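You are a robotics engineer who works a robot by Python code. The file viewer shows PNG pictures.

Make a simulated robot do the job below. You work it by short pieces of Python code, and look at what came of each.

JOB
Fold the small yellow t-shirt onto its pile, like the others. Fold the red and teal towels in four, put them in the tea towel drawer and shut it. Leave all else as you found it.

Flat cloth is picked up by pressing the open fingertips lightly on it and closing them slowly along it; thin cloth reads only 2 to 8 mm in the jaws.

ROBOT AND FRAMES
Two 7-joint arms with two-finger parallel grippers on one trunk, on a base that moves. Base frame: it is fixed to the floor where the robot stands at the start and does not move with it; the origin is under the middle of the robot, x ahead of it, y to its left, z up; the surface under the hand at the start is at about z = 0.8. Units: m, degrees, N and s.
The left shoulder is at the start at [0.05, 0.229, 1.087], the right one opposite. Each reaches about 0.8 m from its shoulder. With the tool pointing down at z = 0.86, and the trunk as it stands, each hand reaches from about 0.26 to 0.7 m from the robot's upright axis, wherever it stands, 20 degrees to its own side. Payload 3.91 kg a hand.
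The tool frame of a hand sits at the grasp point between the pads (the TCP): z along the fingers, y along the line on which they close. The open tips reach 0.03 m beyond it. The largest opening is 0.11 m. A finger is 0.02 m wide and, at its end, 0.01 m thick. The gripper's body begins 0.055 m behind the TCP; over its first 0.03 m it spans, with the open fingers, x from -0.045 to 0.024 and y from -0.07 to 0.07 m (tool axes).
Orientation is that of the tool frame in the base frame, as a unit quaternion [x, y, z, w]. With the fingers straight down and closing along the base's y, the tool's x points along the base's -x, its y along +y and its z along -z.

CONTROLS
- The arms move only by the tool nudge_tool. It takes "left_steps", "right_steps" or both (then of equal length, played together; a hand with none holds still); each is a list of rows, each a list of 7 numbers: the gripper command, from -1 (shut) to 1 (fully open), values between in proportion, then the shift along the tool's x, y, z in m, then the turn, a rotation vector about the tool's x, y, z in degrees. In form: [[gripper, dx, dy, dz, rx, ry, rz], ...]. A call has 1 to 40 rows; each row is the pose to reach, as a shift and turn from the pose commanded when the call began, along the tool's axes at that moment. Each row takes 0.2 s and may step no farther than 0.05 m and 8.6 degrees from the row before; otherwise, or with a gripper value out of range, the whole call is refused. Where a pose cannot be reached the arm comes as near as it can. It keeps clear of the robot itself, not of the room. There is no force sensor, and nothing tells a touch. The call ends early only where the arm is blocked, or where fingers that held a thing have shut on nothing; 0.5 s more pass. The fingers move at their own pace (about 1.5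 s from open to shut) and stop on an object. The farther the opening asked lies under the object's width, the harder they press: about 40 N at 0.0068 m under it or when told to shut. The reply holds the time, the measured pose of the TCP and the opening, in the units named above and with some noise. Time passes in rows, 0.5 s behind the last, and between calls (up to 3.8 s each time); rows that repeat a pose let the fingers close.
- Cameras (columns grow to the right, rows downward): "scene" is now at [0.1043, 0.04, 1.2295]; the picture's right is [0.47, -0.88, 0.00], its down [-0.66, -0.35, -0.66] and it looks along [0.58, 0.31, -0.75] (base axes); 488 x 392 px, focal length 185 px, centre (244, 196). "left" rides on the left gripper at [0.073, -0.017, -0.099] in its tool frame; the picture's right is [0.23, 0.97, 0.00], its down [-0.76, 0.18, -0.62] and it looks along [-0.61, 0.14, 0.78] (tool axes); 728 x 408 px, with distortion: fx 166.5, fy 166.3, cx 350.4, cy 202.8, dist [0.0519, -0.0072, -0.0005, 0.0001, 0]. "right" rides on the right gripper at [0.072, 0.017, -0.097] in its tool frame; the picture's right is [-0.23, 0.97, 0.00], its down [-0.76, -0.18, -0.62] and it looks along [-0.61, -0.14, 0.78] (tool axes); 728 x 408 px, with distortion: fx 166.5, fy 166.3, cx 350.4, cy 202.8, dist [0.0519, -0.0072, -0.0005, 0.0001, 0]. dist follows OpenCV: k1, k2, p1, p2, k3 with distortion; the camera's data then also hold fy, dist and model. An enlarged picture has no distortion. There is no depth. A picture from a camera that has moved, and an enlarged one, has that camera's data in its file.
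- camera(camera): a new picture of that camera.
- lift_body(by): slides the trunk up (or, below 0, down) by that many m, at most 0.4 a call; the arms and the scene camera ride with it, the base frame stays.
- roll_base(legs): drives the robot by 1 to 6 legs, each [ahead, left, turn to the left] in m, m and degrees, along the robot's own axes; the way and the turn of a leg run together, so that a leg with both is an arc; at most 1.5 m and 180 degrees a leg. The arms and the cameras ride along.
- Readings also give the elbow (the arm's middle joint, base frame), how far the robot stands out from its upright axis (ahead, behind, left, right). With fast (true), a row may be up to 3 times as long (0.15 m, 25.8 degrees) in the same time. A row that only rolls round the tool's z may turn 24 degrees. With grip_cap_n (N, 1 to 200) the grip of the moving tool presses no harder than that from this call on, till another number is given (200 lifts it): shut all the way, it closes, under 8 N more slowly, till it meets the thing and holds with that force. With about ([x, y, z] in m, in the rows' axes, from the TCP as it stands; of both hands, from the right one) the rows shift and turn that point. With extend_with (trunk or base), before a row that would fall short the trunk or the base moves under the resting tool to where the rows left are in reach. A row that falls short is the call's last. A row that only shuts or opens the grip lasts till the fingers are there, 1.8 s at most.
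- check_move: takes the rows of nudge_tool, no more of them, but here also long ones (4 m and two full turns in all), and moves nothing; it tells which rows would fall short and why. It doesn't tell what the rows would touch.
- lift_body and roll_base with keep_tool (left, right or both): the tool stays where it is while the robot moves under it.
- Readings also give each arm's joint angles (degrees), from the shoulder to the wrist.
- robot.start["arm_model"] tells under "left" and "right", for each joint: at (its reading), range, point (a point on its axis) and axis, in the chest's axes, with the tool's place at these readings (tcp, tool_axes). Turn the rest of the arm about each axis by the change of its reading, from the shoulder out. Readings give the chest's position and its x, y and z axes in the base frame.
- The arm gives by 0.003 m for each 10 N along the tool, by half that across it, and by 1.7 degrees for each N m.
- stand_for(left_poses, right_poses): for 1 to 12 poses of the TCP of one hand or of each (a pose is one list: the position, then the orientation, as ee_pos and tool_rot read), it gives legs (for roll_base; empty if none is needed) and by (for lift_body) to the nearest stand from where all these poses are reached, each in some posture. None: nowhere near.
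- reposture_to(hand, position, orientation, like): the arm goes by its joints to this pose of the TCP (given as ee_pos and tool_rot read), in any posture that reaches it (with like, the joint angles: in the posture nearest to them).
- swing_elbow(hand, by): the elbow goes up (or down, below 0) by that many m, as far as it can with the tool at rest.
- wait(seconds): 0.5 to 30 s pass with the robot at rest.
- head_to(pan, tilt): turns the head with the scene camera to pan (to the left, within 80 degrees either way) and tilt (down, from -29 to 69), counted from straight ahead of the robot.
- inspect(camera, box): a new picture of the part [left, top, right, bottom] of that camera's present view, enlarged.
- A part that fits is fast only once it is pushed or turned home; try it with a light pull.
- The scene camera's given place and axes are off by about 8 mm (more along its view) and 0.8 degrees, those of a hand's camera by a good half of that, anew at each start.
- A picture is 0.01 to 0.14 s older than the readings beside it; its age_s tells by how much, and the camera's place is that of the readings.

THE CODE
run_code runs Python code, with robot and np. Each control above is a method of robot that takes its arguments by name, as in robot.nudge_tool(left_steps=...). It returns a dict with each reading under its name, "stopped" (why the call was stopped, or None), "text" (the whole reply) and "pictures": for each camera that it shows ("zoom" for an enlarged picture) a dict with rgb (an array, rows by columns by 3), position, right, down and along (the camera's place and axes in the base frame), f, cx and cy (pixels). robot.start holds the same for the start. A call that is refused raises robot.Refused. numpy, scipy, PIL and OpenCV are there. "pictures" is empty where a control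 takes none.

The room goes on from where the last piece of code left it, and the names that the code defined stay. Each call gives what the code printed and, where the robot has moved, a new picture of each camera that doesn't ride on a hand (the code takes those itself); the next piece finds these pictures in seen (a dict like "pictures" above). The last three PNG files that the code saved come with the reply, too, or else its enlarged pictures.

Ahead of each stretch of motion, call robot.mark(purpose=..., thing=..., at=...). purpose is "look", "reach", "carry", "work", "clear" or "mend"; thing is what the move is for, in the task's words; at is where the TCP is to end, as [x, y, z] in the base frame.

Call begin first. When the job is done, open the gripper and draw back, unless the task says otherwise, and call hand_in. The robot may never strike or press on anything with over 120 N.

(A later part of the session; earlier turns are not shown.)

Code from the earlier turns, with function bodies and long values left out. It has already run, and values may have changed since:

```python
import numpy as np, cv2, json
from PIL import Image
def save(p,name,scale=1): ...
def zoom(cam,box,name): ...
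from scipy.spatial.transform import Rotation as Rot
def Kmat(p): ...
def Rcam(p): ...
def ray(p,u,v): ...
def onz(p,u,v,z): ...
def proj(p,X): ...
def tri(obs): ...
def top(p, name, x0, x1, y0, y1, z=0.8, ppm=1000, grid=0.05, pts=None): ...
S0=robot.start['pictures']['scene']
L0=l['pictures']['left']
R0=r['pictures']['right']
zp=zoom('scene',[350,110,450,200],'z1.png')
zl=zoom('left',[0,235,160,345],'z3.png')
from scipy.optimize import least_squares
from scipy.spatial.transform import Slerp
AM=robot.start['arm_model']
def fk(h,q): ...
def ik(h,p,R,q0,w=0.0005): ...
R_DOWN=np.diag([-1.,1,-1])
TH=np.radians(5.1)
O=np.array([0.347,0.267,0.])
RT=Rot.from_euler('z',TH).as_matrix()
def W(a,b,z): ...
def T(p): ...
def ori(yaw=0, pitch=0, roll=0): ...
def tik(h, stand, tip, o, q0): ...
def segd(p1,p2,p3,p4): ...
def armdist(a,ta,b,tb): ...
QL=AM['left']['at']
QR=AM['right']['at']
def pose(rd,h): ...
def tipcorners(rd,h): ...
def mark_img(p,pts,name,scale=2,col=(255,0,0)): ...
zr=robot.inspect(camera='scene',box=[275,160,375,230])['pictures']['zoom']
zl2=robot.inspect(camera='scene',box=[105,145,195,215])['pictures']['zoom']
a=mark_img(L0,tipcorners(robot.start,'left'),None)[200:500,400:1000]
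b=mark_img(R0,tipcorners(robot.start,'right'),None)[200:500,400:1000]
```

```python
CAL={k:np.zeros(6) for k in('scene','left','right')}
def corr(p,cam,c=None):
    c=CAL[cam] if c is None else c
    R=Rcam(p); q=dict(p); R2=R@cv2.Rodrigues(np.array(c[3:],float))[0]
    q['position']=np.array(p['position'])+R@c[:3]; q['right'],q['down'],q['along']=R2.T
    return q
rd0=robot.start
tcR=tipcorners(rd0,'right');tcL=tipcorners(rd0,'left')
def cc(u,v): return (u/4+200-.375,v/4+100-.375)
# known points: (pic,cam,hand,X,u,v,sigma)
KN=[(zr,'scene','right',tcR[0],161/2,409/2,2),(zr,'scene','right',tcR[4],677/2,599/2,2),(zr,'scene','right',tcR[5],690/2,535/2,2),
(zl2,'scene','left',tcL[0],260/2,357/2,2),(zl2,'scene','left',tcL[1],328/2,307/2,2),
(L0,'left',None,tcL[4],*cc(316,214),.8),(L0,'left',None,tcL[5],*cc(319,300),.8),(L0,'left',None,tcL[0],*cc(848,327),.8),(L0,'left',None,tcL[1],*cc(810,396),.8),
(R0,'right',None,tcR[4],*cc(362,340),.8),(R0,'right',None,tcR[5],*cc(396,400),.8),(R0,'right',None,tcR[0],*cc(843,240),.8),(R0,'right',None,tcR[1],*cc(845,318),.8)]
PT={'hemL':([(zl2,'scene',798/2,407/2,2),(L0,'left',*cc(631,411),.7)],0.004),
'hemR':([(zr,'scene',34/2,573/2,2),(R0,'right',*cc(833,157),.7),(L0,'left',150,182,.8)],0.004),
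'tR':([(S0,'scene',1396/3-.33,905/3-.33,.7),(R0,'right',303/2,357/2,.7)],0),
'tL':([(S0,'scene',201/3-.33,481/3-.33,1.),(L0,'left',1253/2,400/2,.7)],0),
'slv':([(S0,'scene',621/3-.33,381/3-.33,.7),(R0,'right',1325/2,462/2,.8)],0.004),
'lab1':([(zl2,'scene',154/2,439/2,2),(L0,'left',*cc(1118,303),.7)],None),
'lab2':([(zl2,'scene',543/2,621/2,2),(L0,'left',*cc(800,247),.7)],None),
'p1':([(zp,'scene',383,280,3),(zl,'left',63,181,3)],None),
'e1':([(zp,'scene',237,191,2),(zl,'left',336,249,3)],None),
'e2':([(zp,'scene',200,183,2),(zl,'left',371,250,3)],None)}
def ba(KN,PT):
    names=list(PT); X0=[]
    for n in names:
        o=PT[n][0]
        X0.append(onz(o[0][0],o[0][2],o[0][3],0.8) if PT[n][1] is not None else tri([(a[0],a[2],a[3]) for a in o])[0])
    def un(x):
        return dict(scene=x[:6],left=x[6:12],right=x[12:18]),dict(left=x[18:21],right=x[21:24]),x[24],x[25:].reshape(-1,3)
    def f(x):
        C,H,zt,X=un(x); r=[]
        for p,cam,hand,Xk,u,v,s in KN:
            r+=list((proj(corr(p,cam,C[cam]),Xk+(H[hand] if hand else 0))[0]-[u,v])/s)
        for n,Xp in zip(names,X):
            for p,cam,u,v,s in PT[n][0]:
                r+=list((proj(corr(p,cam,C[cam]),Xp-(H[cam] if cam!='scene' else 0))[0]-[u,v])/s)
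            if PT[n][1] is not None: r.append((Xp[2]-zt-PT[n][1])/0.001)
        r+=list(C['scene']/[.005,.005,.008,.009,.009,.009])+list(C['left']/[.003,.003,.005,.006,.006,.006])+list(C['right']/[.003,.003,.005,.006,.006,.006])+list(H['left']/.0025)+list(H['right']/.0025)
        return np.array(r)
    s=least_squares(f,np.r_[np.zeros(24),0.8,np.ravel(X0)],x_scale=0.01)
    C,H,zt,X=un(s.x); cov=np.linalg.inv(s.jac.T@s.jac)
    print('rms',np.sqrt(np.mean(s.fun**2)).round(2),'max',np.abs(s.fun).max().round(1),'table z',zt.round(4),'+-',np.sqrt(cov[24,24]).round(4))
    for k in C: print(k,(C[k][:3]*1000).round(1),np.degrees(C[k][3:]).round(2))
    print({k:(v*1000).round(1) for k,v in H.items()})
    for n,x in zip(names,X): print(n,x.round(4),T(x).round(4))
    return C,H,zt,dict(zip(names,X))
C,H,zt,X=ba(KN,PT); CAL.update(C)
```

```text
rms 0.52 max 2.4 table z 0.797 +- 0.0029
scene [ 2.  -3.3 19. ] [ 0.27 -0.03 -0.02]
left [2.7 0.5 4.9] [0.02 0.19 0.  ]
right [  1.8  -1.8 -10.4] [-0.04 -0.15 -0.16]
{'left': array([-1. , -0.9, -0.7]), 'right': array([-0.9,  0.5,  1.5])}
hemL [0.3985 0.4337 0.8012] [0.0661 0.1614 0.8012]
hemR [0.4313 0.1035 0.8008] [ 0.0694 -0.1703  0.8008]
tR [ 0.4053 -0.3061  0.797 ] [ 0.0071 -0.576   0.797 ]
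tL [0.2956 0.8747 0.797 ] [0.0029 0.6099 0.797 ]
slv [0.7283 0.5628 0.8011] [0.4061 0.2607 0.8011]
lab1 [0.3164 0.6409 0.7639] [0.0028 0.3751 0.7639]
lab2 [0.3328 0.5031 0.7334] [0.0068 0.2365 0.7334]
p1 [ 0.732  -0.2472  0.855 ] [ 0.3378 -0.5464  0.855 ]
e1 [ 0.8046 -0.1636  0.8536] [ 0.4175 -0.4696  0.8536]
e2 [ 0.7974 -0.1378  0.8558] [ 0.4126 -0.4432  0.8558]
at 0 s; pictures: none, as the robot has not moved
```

```python
from scipy.interpolate import PchipInterpolator
ZT=0.797
RD=dict(robot.start); CMD={h:pose(RD,h) for h in('left','right')}; GW={'left':0.11,'right':0.11}
def upd(rd,sync=False):
    global RD
    RD=rd
    if sync or rd.get('stopped'):
        for h in CMD: CMD[h]=pose(rd,h)
    if rd.get('stopped'): print('STOPPED',rd['stopped'])
def tip(h,rd=None):
    p,R=pose(rd or RD,h); return T(p+0.03*R[:,2])
def ctip(h):
    p,R=CMD[h]; return T(p+0.03*R[:,2])
def stand():
    x,y,t=RD['robot x, y, heading']; s=T([x,y,0]); return (round(s[0],4),round(s[1],4),round(t-np.degrees(TH),2),RD['chest position'][2])
def status():
    print('t',RD['time'],'stand',np.round(stand(),3))
    for h in CMD:
        e=np.degrees(np.linalg.norm(cv2.Rodrigues(pose(RD,h)[1]@CMD[h][1].T)[0]))
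        print(h,'tip',tip(h).round(4),'cmd',ctip(h).round(4),'rot err %.1f'%e,'w',RD[h+'_gripper_width'],'q',RD[h+'_joint angles'],'elb',T(RD[h+'_elbow']).round(2))
def leg_to(a,b,hd):
    x,y,t=RD['robot x, y, heading']; g=W(a,b,0)
    d=Rot.from_euler('z',-t,degrees=True).apply(g-[x,y,0])[:2]; th=np.radians(hd+np.degrees(TH)-t)
    V=np.eye(2) if abs(th)<1e-4 else np.array([[np.sin(th),-(1-np.cos(th))],[1-np.cos(th),np.sin(th)]])/th
    v=np.linalg.solve(V,d); return [float(v[0]),float(v[1]),float(np.degrees(th))]
def drive(a,b,hd=0,**k):
    rd=robot.roll_base(legs=[leg_to(a,b,hd)],**k); upd(rd,sync=True); return rd
def plan(left=None,right=None,v=0.2,wv=38,n=None,start=None):
    # waypoints: (tip in table frame, ori tuple|matrix, opening)
    K={h:k for h,k in(('left',left),('right',right)) if k}
    P={};Q={};G={}
    for h,k in K.items():
        p0,R0_,g0=(ctip(h),CMD[h][1],GW[h]) if start is None else start[h]
        P[h]=np.array([p0]+[np.array(w[0],float) for w in k]); Q[h]=Rot.from_matrix([R0_]+[ori(*w[1]) if len(np.shape(w[1]))==1 else w[1] for w in k]); G[h]=[g0]+[w[2] for w in k]
    m=len(next(iter(K.values()))); vs=np.broadcast_to(v,(m,)); ns=[]
    for i in range(m):
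        c=1
        for h in K:
            c=max(c,np.linalg.norm(P[h][i+1]-P[h][i])/(vs[i]*0.2),np.degrees((Q[h][i+1]*Q[h][i].inv()).magnitude())/(wv*0.2))
        ns.append(int(np.ceil(c-1e-6)) if n is None or n[i] is None else n[i])
    for it in range(30):
        t=np.r_[0,np.cumsum(ns)]; ts=np.arange(0,t[-1]+1); out={}; bad=set()
        for h in K:
            pp=PchipInterpolator(t,P[h])(ts); RR=Slerp(t,Q[h])(ts); gg=np.interp(ts,t,G[h]); M=RR.as_matrix()
            tc=np.array([W(*pp[i])-0.03*M[i][:,2] for i in range(len(ts))])
            st=np.linalg.norm(np.diff(tc,axis=0),axis=1); an=np.degrees((RR[1:]*RR[:-1].inv()).magnitude())
            for j in np.where((st>0.0485)|(an>8.4))[0]: bad.add(int(np.searchsorted(t,j+1))-1)
            out[h]=[(tc[i],M[i],gg[i]) for i in range(1,len(ts))]
        if not bad: break
        for j in bad: ns[j]+=1
    return out
def torows(h,seq):
    p0,R0_=CMD[h]
    return [[float(np.clip(2*g/0.11-1,-1,1))]+[float(x) for x in R0_.T@(p-p0)]+[float(x) for x in Rot.from_matrix(R0_.T@R).as_rotvec(degrees=True)] for p,R,g in seq]
def chk(pl,show=True):
    N=len(next(iter(pl.values()))); idx=np.unique(np.linspace(0,N-1,min(N,40)).round().astype(int))
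    r=robot.check_move(**{h+'_steps':torows(h,[s[i] for i in idx]) for h,s in pl.items()})
    if show: print(N,'rows:',r['text'])
    return r
def run(pl,**k):
    N=len(next(iter(pl.values()))); parts=np.array_split(np.arange(N),int(np.ceil(N/40)))
    for ix in parts:
        rd=robot.nudge_tool(**{h+'_steps':torows(h,[s[i] for i in ix]) for h,s in pl.items()},**k)
        for h,s in pl.items(): CMD[h]=(s[ix[-1]][0],s[ix[-1]][1]); GW[h]=s[ix[-1]][2]
        upd(rd)
        far=[h for h in pl if np.linalg.norm(pose(rd,h)[0]-CMD[h][0])>0.015]
        if rd.get('stopped') or far:
            print(rd['text'])
            for h in far: CMD[h]=pose(rd,h)
            return False
    return True
def cam(c): return corr(robot.camera(camera=c)['pictures'][c],c)
def zoom(c,box,name=None,scale=1):
    z=corr(robot.inspect(camera=c,box=[int(x) for x in box])['pictures']['zoom'],c)
    if name: save(z,name,scale)
    return z
def ttop(p,name,a0,a1,b0,b1,z=None,ppm=1500,grid=0.05,pts=None):
    z=ZT+0.003 if z is None else z
    q=dict(p); q['position']=T(p['position'])
    for k in('right','down','along'): q[k]=RT.T@np.array(p[k])
    return top(q,name,a0,a1,b0,b1,z,ppm,grid,pts)
def Wn(P): return np.array([W(*p) for p in np.atleast_2d(P)])
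def zoom_at(c,pts,name=None,pad=4,scale=1):
    p=cam(c); uv=proj(p,Wn(pts)); H_,W_=p['rgb'].shape[:2]
    lo=np.clip(uv.min(0)-pad,0,[W_-12,H_-12]); hi=np.clip(uv.max(0)+pad,lo+10,[W_,H_])
    return zoom(c,[lo[0],lo[1],hi[0],hi[1]],name,scale)
def mark(purpose,thing,at): robot.mark(purpose=purpose,thing=thing,at=[float(x) for x in W(*at)])
mark('reach','small yellow t-shirt',(0.39,0.24,0.83))
rd=drive(-0.21,-0.005,0); print(rd['text'])
upd(robot.lift_body(by=0.07),sync=True)
upd(robot.head_to(pan=0,tilt=52),sync=True)
status()
S1=cam('scene'); save(S1,'s1.png',2)
ttop(S1,'t1.png',-0.05,0.65,-0.65,0.65,ppm=1100)
```

```text
time: 3.0
left_ee_pos: [0.3878, 0.6649, 0.9435]
left_tool_rot: [-0.04, 0.999, -0.001, 0.003]
left_gripper_width: 0.11
left_joint angles: [-46.7, 81.2, 60.3, 130.2, 93.9, -103.6, 33.2]
left_elbow: [0.1219, 0.7871, 1.0598]
right_ee_pos: [0.5472, 0.3076, 0.9374]
right_tool_rot: [-0.041, 0.999, -0.002, 0.001]
right_gripper_width: 0.11
right_joint angles: [90.4, 11.0, -83.2, 93.4, -89.3, 97.0, -97.2]
right_elbow: [0.514, 0.0111, 1.092]
trunk travel left (down, up): [-0.307, 0.196]
robot x, y, heading: [0.1373, 0.251, 5.2]
stands out: [0.46, 0.3, 0.6, 0.32]
chest position: [0.1336, 0.2483, 1.0874]
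chest axes: [[0.9962, 0.0869, -0.0001], [-0.0869, 0.9962, -0.0002], [0.0, 0.0002, 1.0]]
head pan, tilt: [28.1, 48.8]
t 5.8 stand [-0.21   0.003  0.1    1.156]
left tip [0.0761 0.3927 0.9834] cmd [0.0761 0.3927 0.9834] rot err 0.0 w 0.11 q [-48.2, 81.5, 62.0, 130.2, 94.3, -103.6, 33.3] elb [-0.18  0.54  1.13]
right tip [0.203  0.0223 0.9773] cmd [0.203  0.0223 0.9773] rot err 0.0 w 0.11 q [90.7, 11.1, -83.3, 93.4, -89.0, 97.0, -97.3] elb [ 0.14 -0.27  1.16]
at 6 s; pictures: scene, s1.png, t1.png
```

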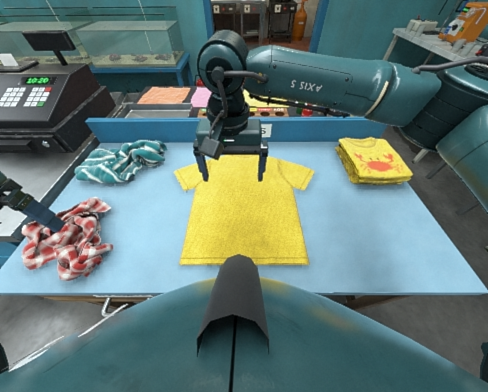

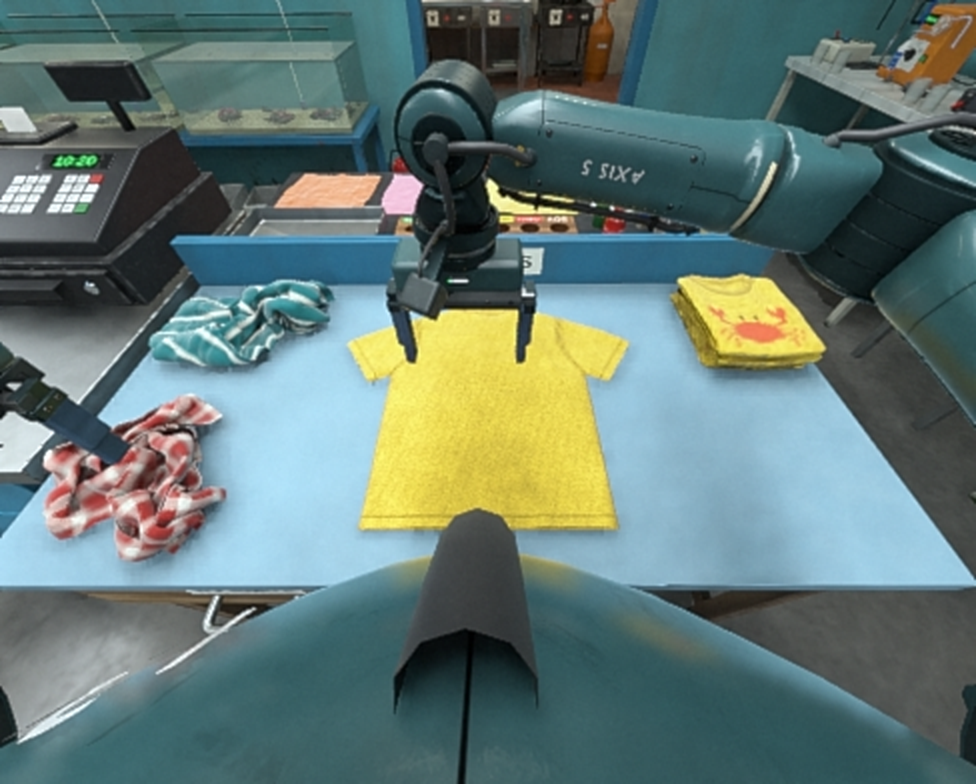

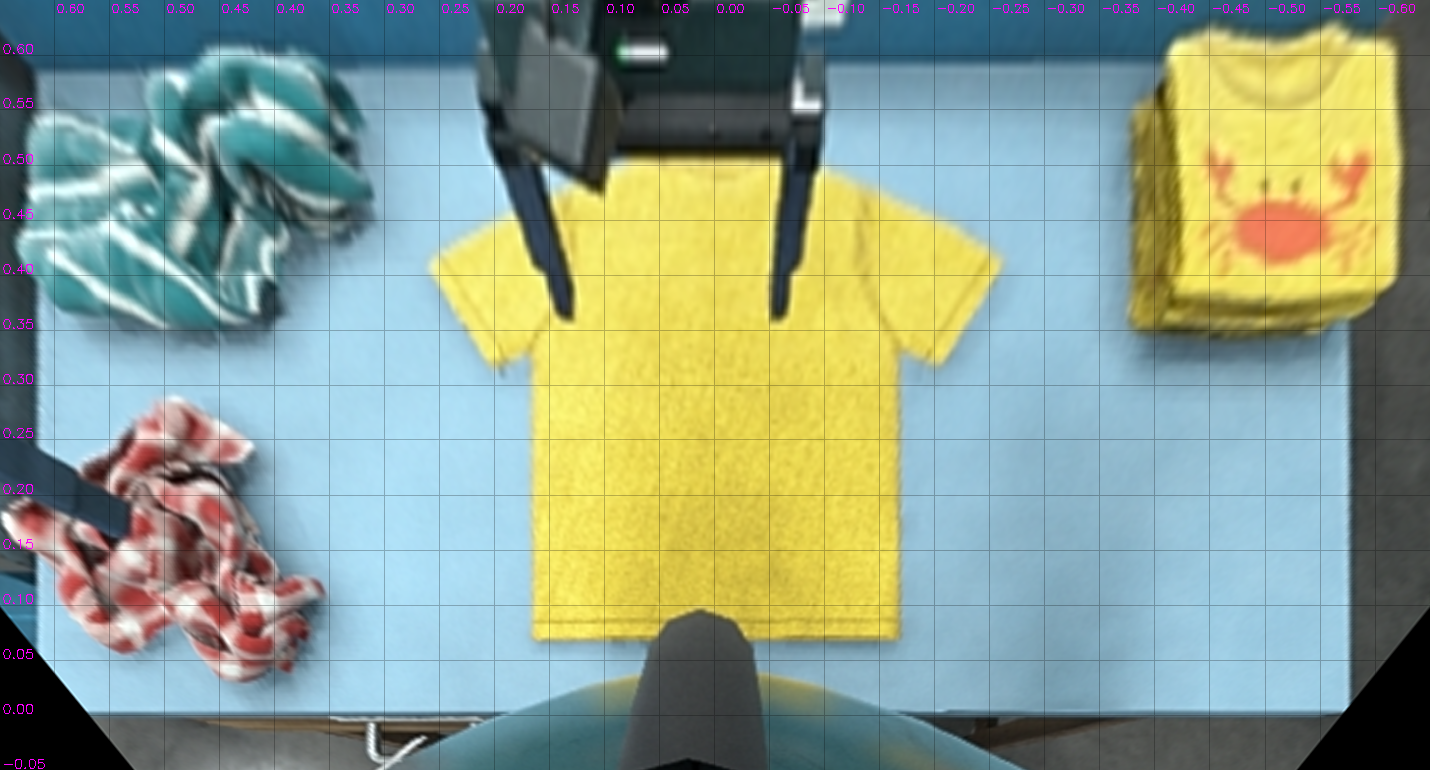

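```python
zp1=zoom('scene',[328,122,420,196],'z1.png',2)
ttop(zp1,'t1.png',0.28,0.6,-0.62,-0.3,z=0.855,ppm=2500,grid=0.02)
pl=plan(left=[((0.36,0.27,0.9),(0,15,0),0.05),((0.395,0.225,0.80),(0,20,0),0.04),((0.395,0.09,0.93),(0,30,5),0.0),((0.395,-0.04,0.82),(0,35,20),0.0)],
        right=[((0.1,0.12,0.88),(0,0,0),0.05),((0.085,0.135,0.80),(0,0,0),0.04),((0.085,0.09,0.85),(0,0,15),0.0),((0.085,0.05,0.82),(0,0,35),0.0)])
r=chk(pl)
```

```text
25 rows: left hand would fall short: row 10, 11, 12, 13, 14, 15, 16, 17, 18, 19, 20, 21, 22, 23, 24, 25 (row 10: joint 1, 2 at its end (1 is at the shoulder); short by 0.006 m and 0.0 degrees; the last pose is in reach with the trunk moved by -0.35 m; with extend_with the robot looks for a place from which the rows are in reach)
at 6 s; pictures: scene, z1.png, t1.png
```

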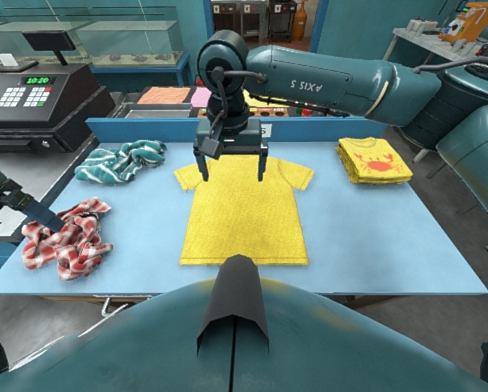

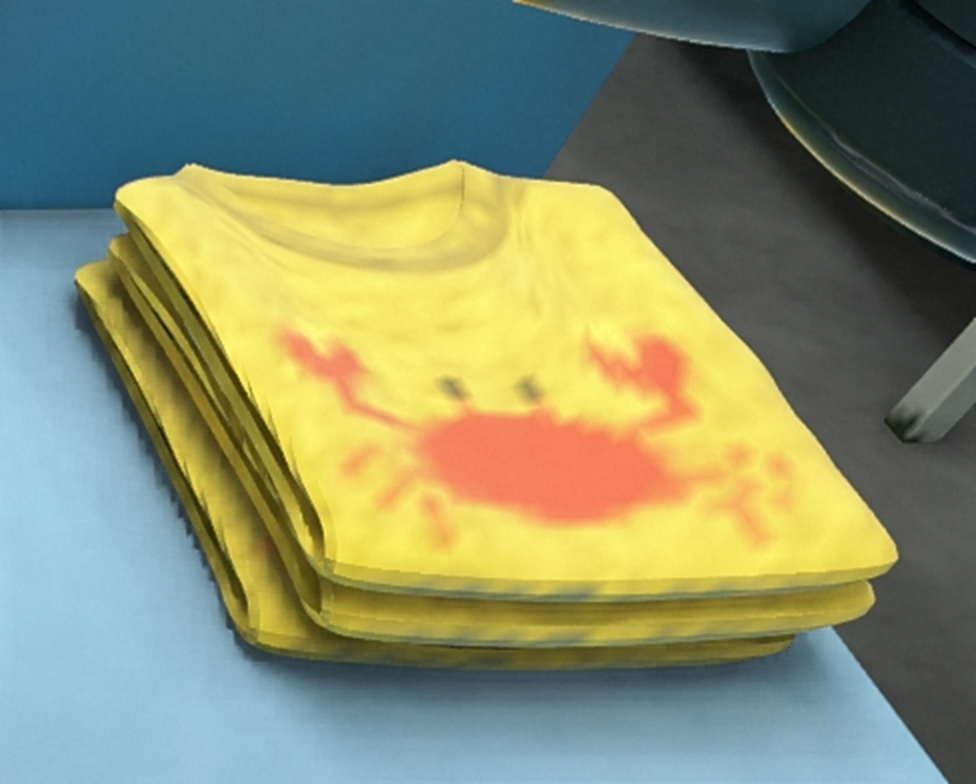

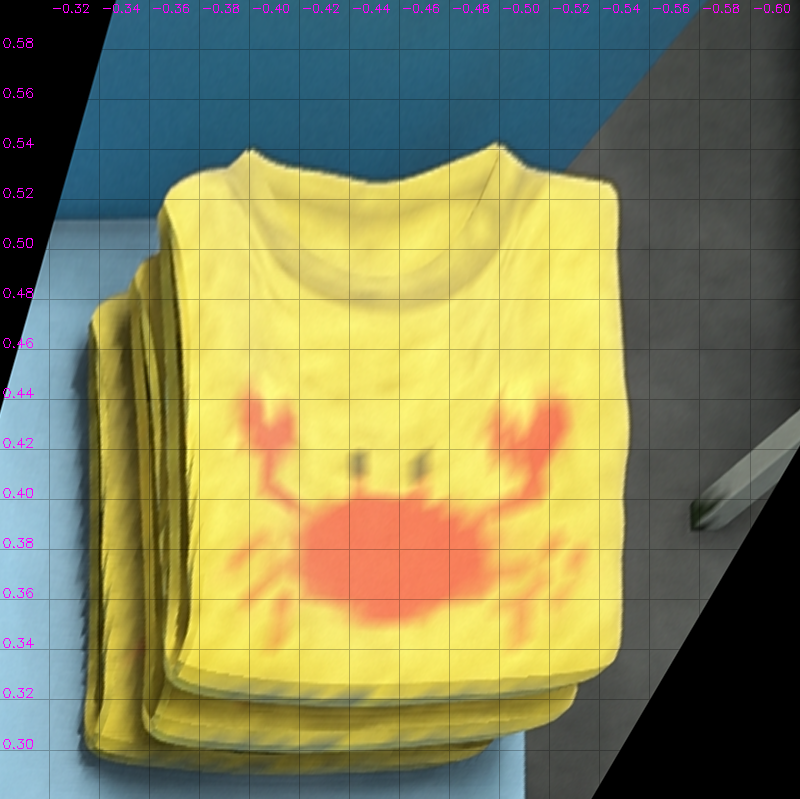

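```python
st=stand()
ol=(122.4,0,0)
q,e,pts=tik('left',st,(0.386,0.228,0.86),ol,[75,25,-80,60,-90,80,-30]); print(q.round(),e,pts[3].round(2))
q0=np.array(RD['left_joint angles']); c=np.array(RD['chest position']); Rb=np.array(RD['chest axes']).T
for s in np.linspace(0,1,9):
    P,Q,pp=fk('left',q0+(q-q0)*s); print(round(s,2),T(Rb@(P+0.03*Q[:,2])+c).round(2),(RT.T@Rb@Q[:,2]).round(2),'elb',T(Rb@pp[3]+c).round(2),'wr',T(Rb@pp[5]+c).round(2))
ql=q; qr=np.array(RD['right_joint angles'])
for (tl,ol_,tr,orr) in [((0.386,0.228,0.8),(122.4,0,0),(0.10,0.154,0.8),(-90,0,0)),((0.386,0.11,0.91),(122.4,15,5),(0.10,0.10,0.85),(-90,0,30)),((0.386,-0.01,0.825),(122.4,28,15),(0.10,0.053,0.825),(-90,0,60))]:
    ql,el,pl=tik('left',st,tl,ol_,ql); qr,er,pr=tik('right',st,tr,orr,qr)
    print(ql.round(),round(el,3),pl[3].round(2),qr.round(),round(er,3),pr[3].round(2),round(armdist(pl,tl,pr,tr),3))
qL1=q
```

```text
[ 81.  28. -87.  59. -96.  84. -27.] 7.044934437718797e-08 [0.12 0.36 1.11]
0.0 [0.08 0.39 0.98] [ 0.01 -0.   -1.  ] elb [-0.18  0.54  1.13] wr [0.07 0.39 1.2 ]
0.12 [0.2  0.46 0.97] [ 0.47  0.06 -0.88] elb [-0.19  0.53  1.09] wr [0.09 0.45 1.17]
0.25 [0.29 0.52 0.99] [ 0.78  0.2  -0.59] elb [-0.18  0.52  1.05] wr [0.11 0.48 1.12]
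0.38 [0.36 0.52 1.01] [ 0.95  0.2  -0.24] elb [-0.14  0.5   1.01] wr [0.15 0.47 1.06]
0.5 [0.42 0.43 1.03] [ 1.   -0.05  0.05] elb [-0.09  0.48  0.99] wr [0.2  0.44 1.02]
0.62 [0.45 0.27 1.03] [ 0.85 -0.5   0.13] elb [-0.03  0.45  0.98] wr [0.26 0.38 1.  ]
0.75 [0.42 0.13 0.97] [ 0.5  -0.85 -0.16] elb [0.03 0.42 1.  ] wr [0.31 0.32 1.  ]
0.88 [0.38 0.11 0.88] [ 0.13 -0.7  -0.7 ] elb [0.08 0.39 1.05] wr [0.35 0.26 1.03]
1.0 [0.38 0.22 0.86] [-0. -0. -1.] elb [0.12 0.36 1.11] wr [0.38 0.22 1.08]
[ 76.  26. -90.  53. -97.  78. -29.] 0.0 [0.12 0.35 1.09] [  67.  -11.  -94.   84. -113.   89.    6.] 0.0 [ 0.12 -0.15  1.04] 0.192
[  86.   20.  -90.   74. -109.   83.   -3.] 0.0 [0.14 0.32 1.13] [  62.   19.  -86.  116. -119.   67.    5.] 0.0 [ 0.1  -0.31  1.02] 0.255
[  78.   -4. -101.   59. -127.   78.   11.] 0.0 [0.14 0.19 1.09] [  45.   43.  -84.  117. -102.   27.  -33.] 0.0 [ 0.01 -0.42  0.98] 0.21
at 6 s; pictures: none, as the robot has not moved
```

```python
def repost(h,tp,o,like):
    R=ori(*o) if len(np.shape(o))==1 else o; p=W(*tp)-0.03*R[:,2]
    rd=robot.reposture_to(hand=h,position=[float(x) for x in p],orientation=[float(x) for x in Rot.from_matrix(R).as_quat()],like=[float(x) for x in like])
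    CMD[h]=(p,R); upd(rd); return rd
mark('reach','small yellow t-shirt, left sleeve',(0.386,0.228,0.89))
repost('left',(0.386,0.228,0.86),(122.4,0,0),qL1); status()
La=cam('left')
pl=plan(left=[((0.386,0.228,0.845),(122.4,0,0),0.05),((0.386,0.228,0.822),(122.4,0,0),0.04)],
        right=[((0.11,0.14,0.87),(-80,0,0),0.05),((0.10,0.152,0.822),(-90,0,0),0.04)],v=[0.2,0.1])
r=chk(pl)
```

```text
t 11.6 stand [-0.21   0.003  0.1    1.157]
left tip [0.3856 0.2282 0.86  ] cmd [0.386 0.228 0.86 ] rot err 0.3 w 0.11 q [80.7, 27.9, -87.2, 56.7, -95.8, 84.4, -28.7] elb [0.12 0.36 1.11]
right tip [0.203  0.0223 0.9774] cmd [0.203  0.0223 0.9773] rot err 0.0 w 0.11 q [90.5, 11.1, -83.4, 93.5, -89.2, 96.8, -97.3] elb [ 0.14 -0.27  1.16]
14 rows: every row is in reach
at 12 s; pictures: scene
```

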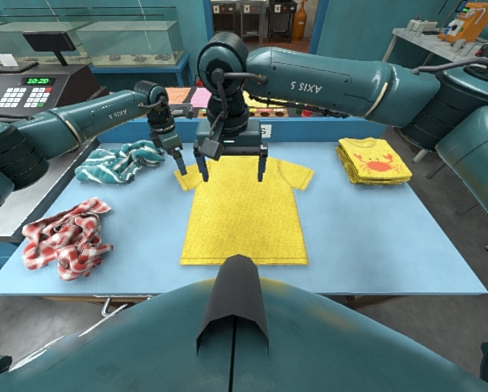

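```python
mark('reach','small yellow t-shirt, left sleeve and hem corner',(0.10,0.152,0.83))
run(pl); status()
Lb=cam('left');Rb_=cam('right');Sb=cam('scene')
def foot(h,z=None):
    tc=np.array([T(x) for x in tipcorners(RD,h)]); tc[:,2]=ZT+0.004 if z is None else z; return tc
a=mark_img(Lb,Wn(foot('left')),None,2)[100:600,300:1100];b=mark_img(Rb_,Wn(foot('right')),None,2)[100:600,300:1100]
Image.fromarray(np.vstack([a,b])).save('a.png')
a=ttop(Lb,None,0.28,0.48,0.12,0.32,ppm=3000,grid=0.02,pts=foot('left'));b=ttop(Rb_,None,0.02,0.22,0.05,0.25,ppm=3000,grid=0.02,pts=foot('right'))
c=ttop(La,None,0.28,0.48,0.12,0.32,ppm=3000,grid=0.02,pts=foot('left'))
Image.fromarray(np.hstack([c[:598,:598],a[:598,:598],b[:598,:598]])).save('b.png')
```

```text
t 14.9 stand [-0.21   0.003  0.1    1.157]
left tip [0.3855 0.2279 0.8217] cmd [0.386 0.228 0.822] rot err 0.3 w 0.0401 q [77.2, 26.3, -88.0, 53.7, -97.0, 80.4, -29.9] elb [0.12 0.35 1.09]
right tip [0.0999 0.1528 0.8221] cmd [0.1   0.152 0.822] rot err 0.2 w 0.0399 q [74.8, -12.0, -97.7, 84.7, -104.5, 84.3, 8.4] elb [ 0.12 -0.15  1.08]
Traceback (most recent call last):
  File "code13", line 9, in <module>
    a=ttop(Lb,None,0.28,0.48,0.12,0.32,ppm=3000,grid=0.02,pts=foot('left'));b=ttop(Rb_,None,0.02,0.22,0.05,0.25,ppm=3000,grid=0.02,pts=foot('right'))
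  File "code9", line 82, in ttop
    return top(q,name,a0,a1,b0,b1,z,ppm,grid,pts)
  File "code4", line 43, in top
    for q in (pts or []):
              ^^^^^^^^^
ValueError: The truth value of an array with more than one element is ambiguous. Use a.any() or a.all()
at 15 s; pictures: scene, a.png
```

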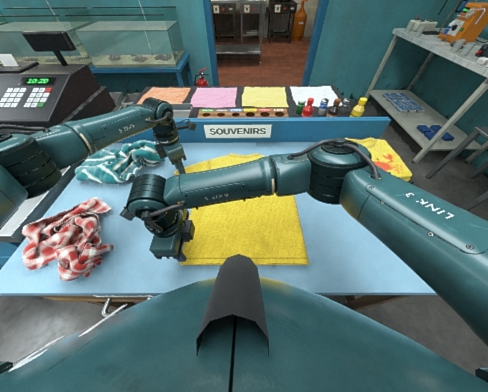

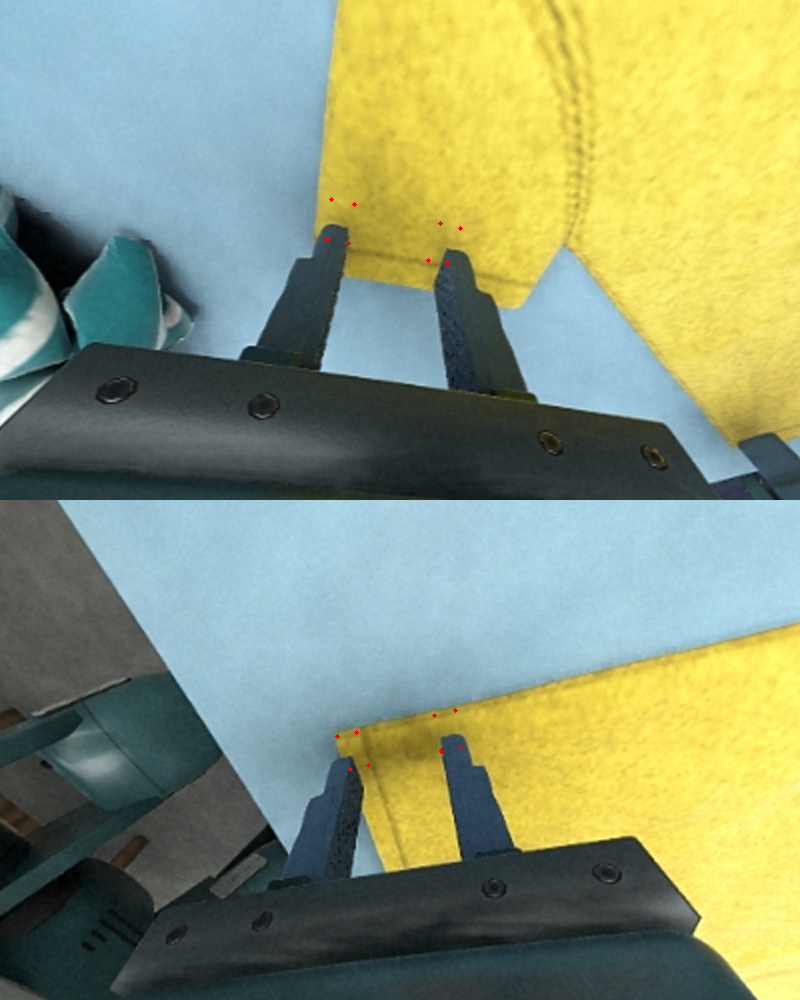

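```python
_top=top
def top(p,name,x0,x1,y0,y1,z=0.8,ppm=1000,grid=0.05,pts=None): return _top(p,name,x0,x1,y0,y1,z,ppm,grid,None if pts is None else [list(q) for q in pts])
def hands(name='h.png',hs=('left','right'),box=(200,60,520,300),scale=2):
    ims=[zoom(h,box)['rgb'] for h in hs]
    Image.fromarray(np.vstack(ims)).save(name)
pl=plan(left=[((0.387,0.230,0.803),(122.4,0,0),0.04),((0.387,0.230,0.796),(122.4,0,0),0.04)],
        right=[((0.10,0.152,0.803),(-90,0,0),0.04),((0.10,0.152,0.796),(-90,0,0),0.04)],n=[2,2])
run(pl); status()
hands(box=(250,150,450,270))
```

```text
t 15.9 stand [-0.21   0.003  0.1    1.158]
left tip [0.3871 0.2296 0.8021] cmd [0.387 0.23  0.796] rot err 0.2 w 0.0401 q [75.3, 24.9, -88.2, 50.3, -97.3, 78.3, -31.7] elb [0.12 0.34 1.09]
right tip [0.0998 0.1525 0.8011] cmd [0.1   0.152 0.796] rot err 0.2 w 0.0399 q [72.8, -12.3, -99.7, 82.7, -106.1, 82.1, 7.4] elb [ 0.12 -0.14  1.07]
at 16 s; pictures: scene, h.png
```

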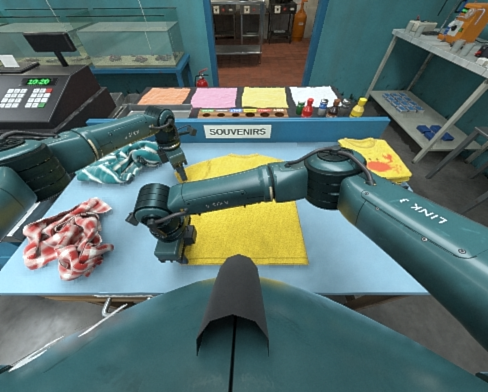

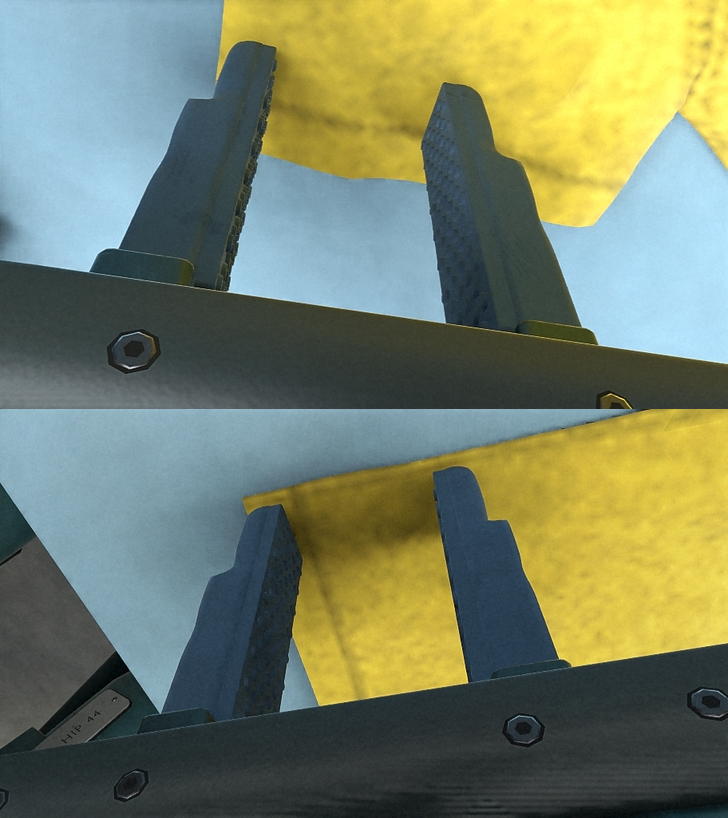

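```python
def pinch_plan(spec,dz=None):
    # spec: {hand:(shift in table frame)}; closes slowly from the present opening
    out={}; w0=max(GW[h] for h in spec); N=int(np.ceil((w0-0.014)/0.005))
    for h,sh in spec.items():
        p,R=CMD[h]; sh=RT@np.array(sh,float); seq=[]
        for i in range(1,N+1):
            w=GW[h]+(0.014-GW[h])*i/N; f=(GW[h]-w)/(GW[h]-0.004)
            seq.append((p+np.array([sh[0]*f,sh[1]*f,sh[2]]),R,w))
        seq+=[(p+sh,R,0.0)]*3
        out[h]=seq
    return out
mark('work','small yellow t-shirt, fold the left side in',(0.118,0.152,0.83))
run(pinch_plan({'left':(0,0,0.0035),'right':(0.016,0,0.0025)})); status()
hands(box=(250,150,450,270))
```

```text
t 18.0 stand [-0.21   0.003  0.1    1.157]
left tip [0.387  0.2281 0.8022] cmd [0.387  0.23   0.7995] rot err 0.3 w 0.0042 q [75.4, 25.3, -88.2, 51.2, -97.4, 78.1, -30.9] elb [0.12 0.34 1.09]
right tip [0.1149 0.1528 0.8015] cmd [0.116  0.152  0.7985] rot err 0.4 w 0.0044 q [73.1, -12.2, -99.1, 80.1, -105.1, 81.8, 4.6] elb [ 0.12 -0.14  1.07]
at 18 s; pictures: scene, h.png
```

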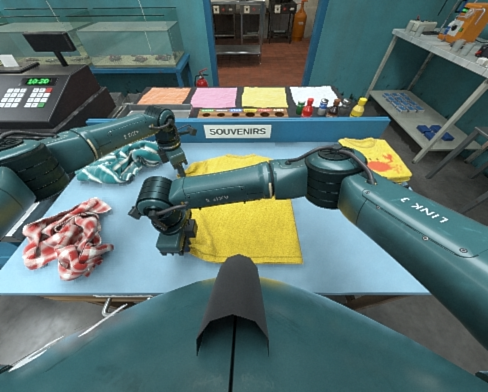

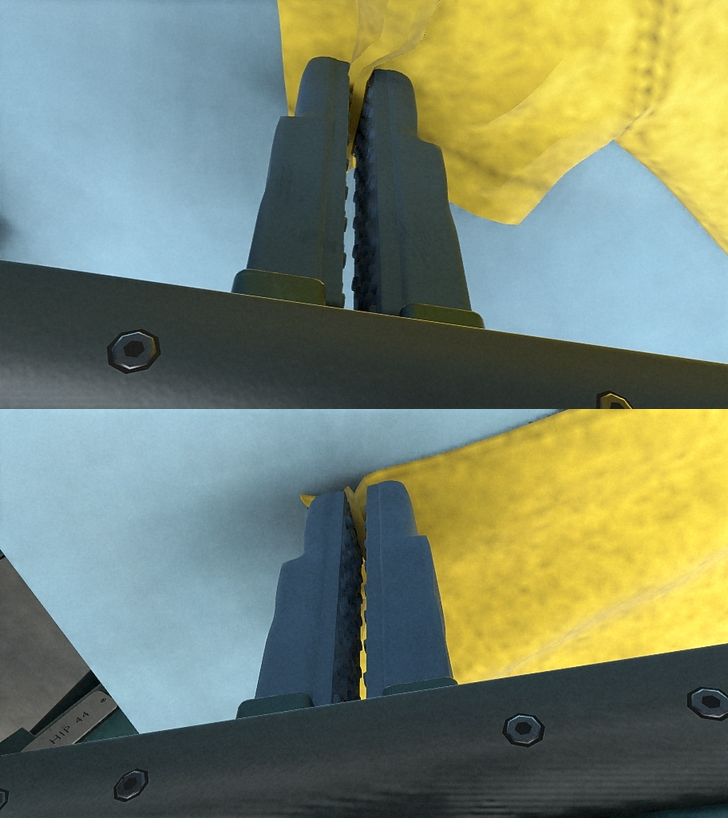

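```python
def views(name,a0=-0.02,a1=0.58,b0=-0.35,b1=0.35,cams=('scene','left','right'),ppm=1000,z=None,grid=0.05):
    ims=[ttop(cam(c),None,a0,a1,b0,b1,z=z,ppm=ppm,grid=grid) for c in cams]
    Image.fromarray(np.hstack(ims)).save(name)
def raw(name='raw.png',cams=('left','right')):
    Image.fromarray(np.vstack([cv2.resize(np.ascontiguousarray(cam(c)['rgb']),None,fx=1.5,fy=1.5,interpolation=cv2.INTER_CUBIC) for c in cams])).save(name)
def sview(name='t.png',a0=-0.02,a1=0.58,b0=-0.35,b1=0.35,ppm=1600,z=None,grid=0.05,pts=None):
    zz=ZT+0.004 if z is None else z
    p=zoom_at('scene',[(a,b,zz) for a in(a0,a1) for b in(b0,b1)],pad=1)
    ttop(p,name,a0,a1,b0,b1,z=zz,ppm=ppm,grid=grid,pts=pts); return p
sview(); raw()
```

```text
at 18 s; pictures: t.png, raw.png
```

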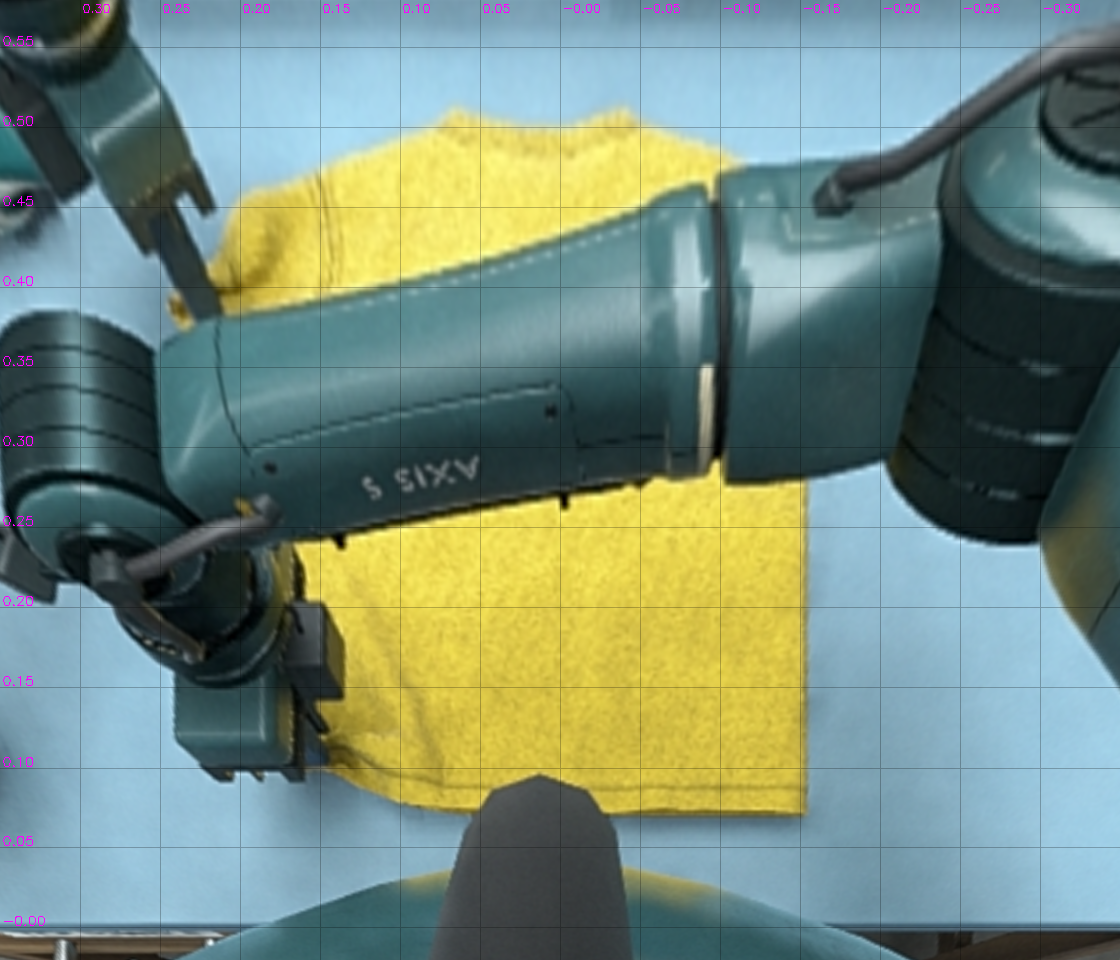

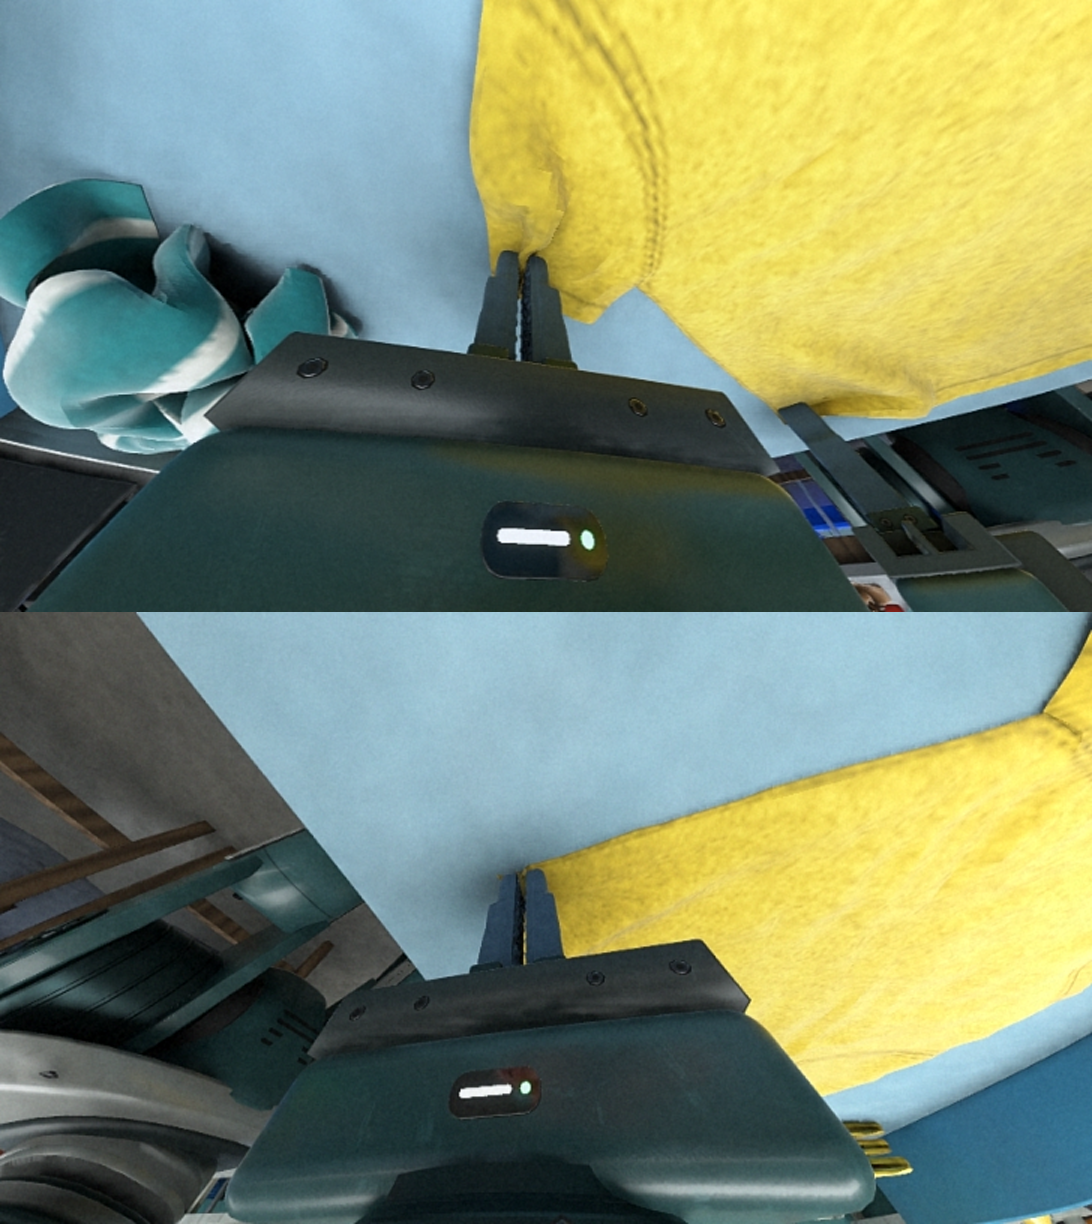

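```python
pl=plan(left=[((0.387,0.205,0.865),(122.4,5,0),0),((0.387,0.115,0.91),(122.4,15,5),0),((0.387,0.04,0.88),(122.4,24,12),0),((0.387,0.008,0.83),(122.4,28,15),0)],
        right=[((0.116,0.142,0.835),(-90,0,10),0),((0.116,0.108,0.855),(-90,0,30),0),((0.116,0.078,0.845),(-90,0,48),0),((0.116,0.064,0.828),(-90,0,58),0)],v=0.13)
r=chk(pl)
if 'every row' in r['text']:
    run(pl); status(); sview(); raw()
```

```text
14 rows: every row is in reach
t 21.3 stand [-0.21   0.003  0.1    1.158]
left tip [0.387  0.0076 0.8301] cmd [0.387 0.008 0.83 ] rot err 0.4 w 0.0042 q [79.2, 0.3, -101.1, 62.8, -126.9, 77.4, 10.5] elb [0.14 0.21 1.1 ]
right tip [0.1161 0.0648 0.8284] cmd [0.116 0.064 0.828] rot err 0.3 w 0.0044 q [52.7, 38.4, -89.8, 113.3, -101.0, 25.9, -29.6] elb [ 0.04 -0.41  1.  ]
at 21 s; pictures: scene, t.png, raw.png
```

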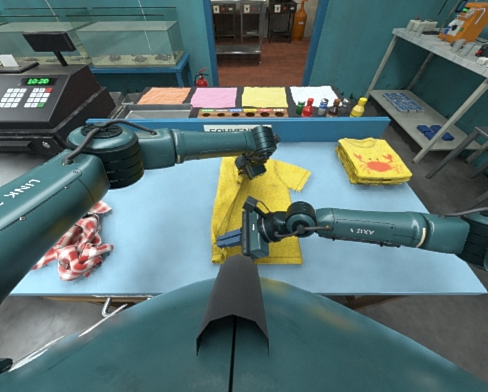

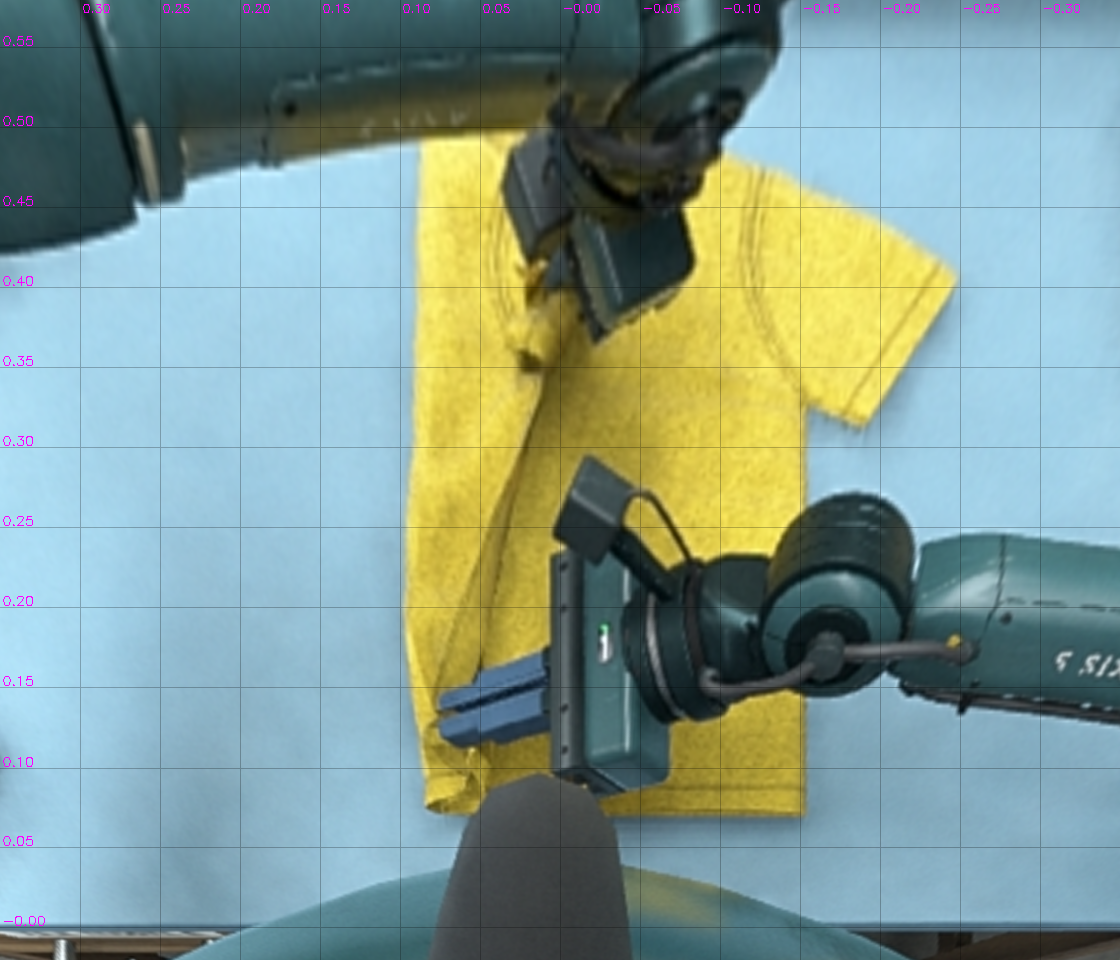

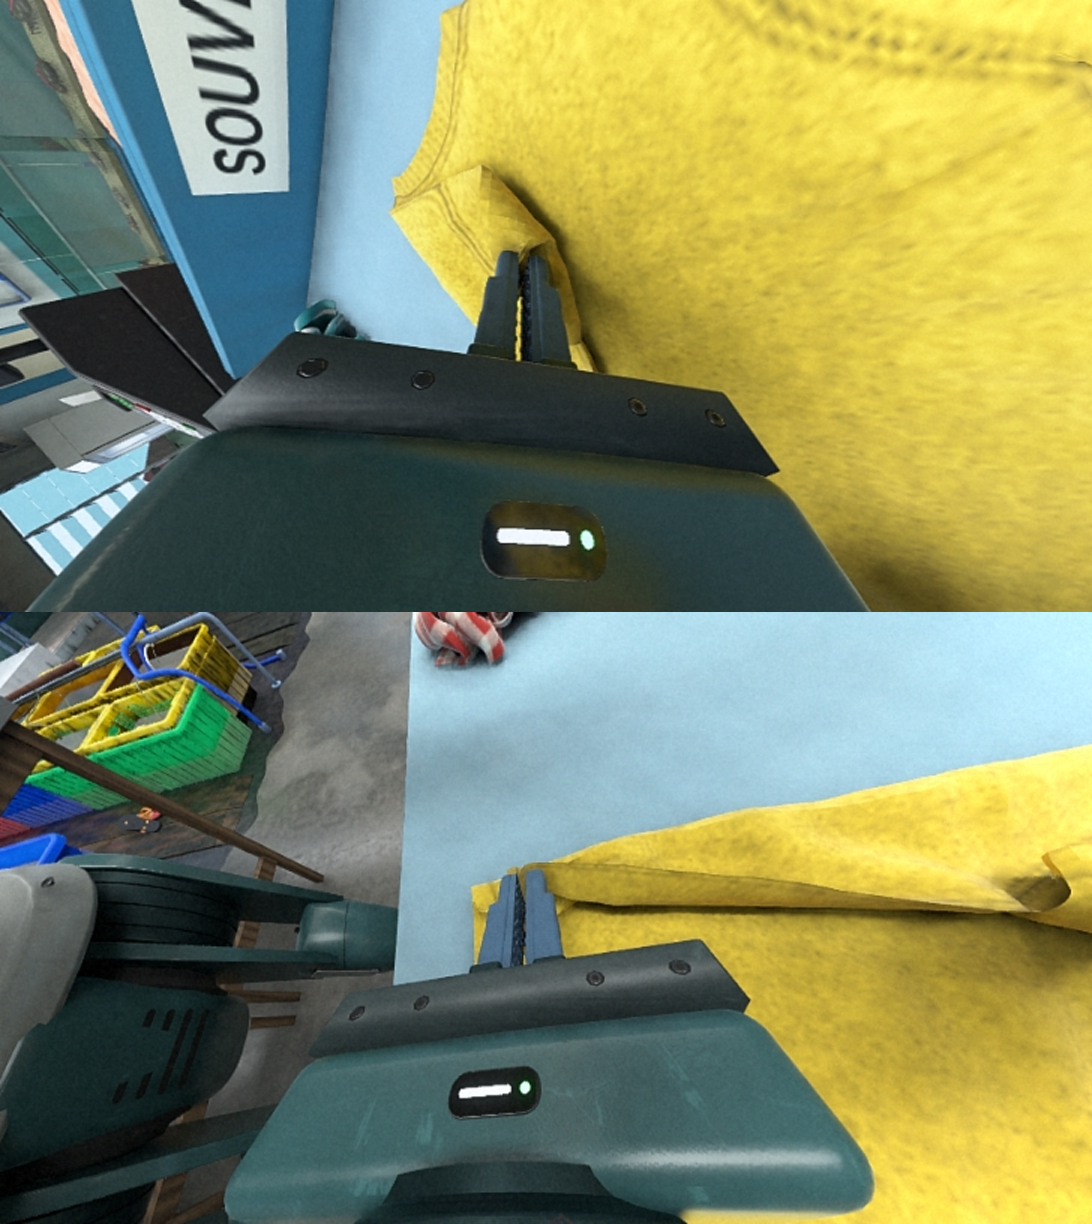

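```python
zoom('scene',[215,140,295,210],'a.png',2)
zoom('scene',[200,195,280,270],'b.png',2)
a=zoom('left',(250,80,450,260))['rgb'];b=zoom('right',(290,120,560,260))['rgb']
Image.fromarray(np.vstack([a,b])).save('c.png')
```

```text
at 21 s; pictures: a.png, b.png, c.png
```

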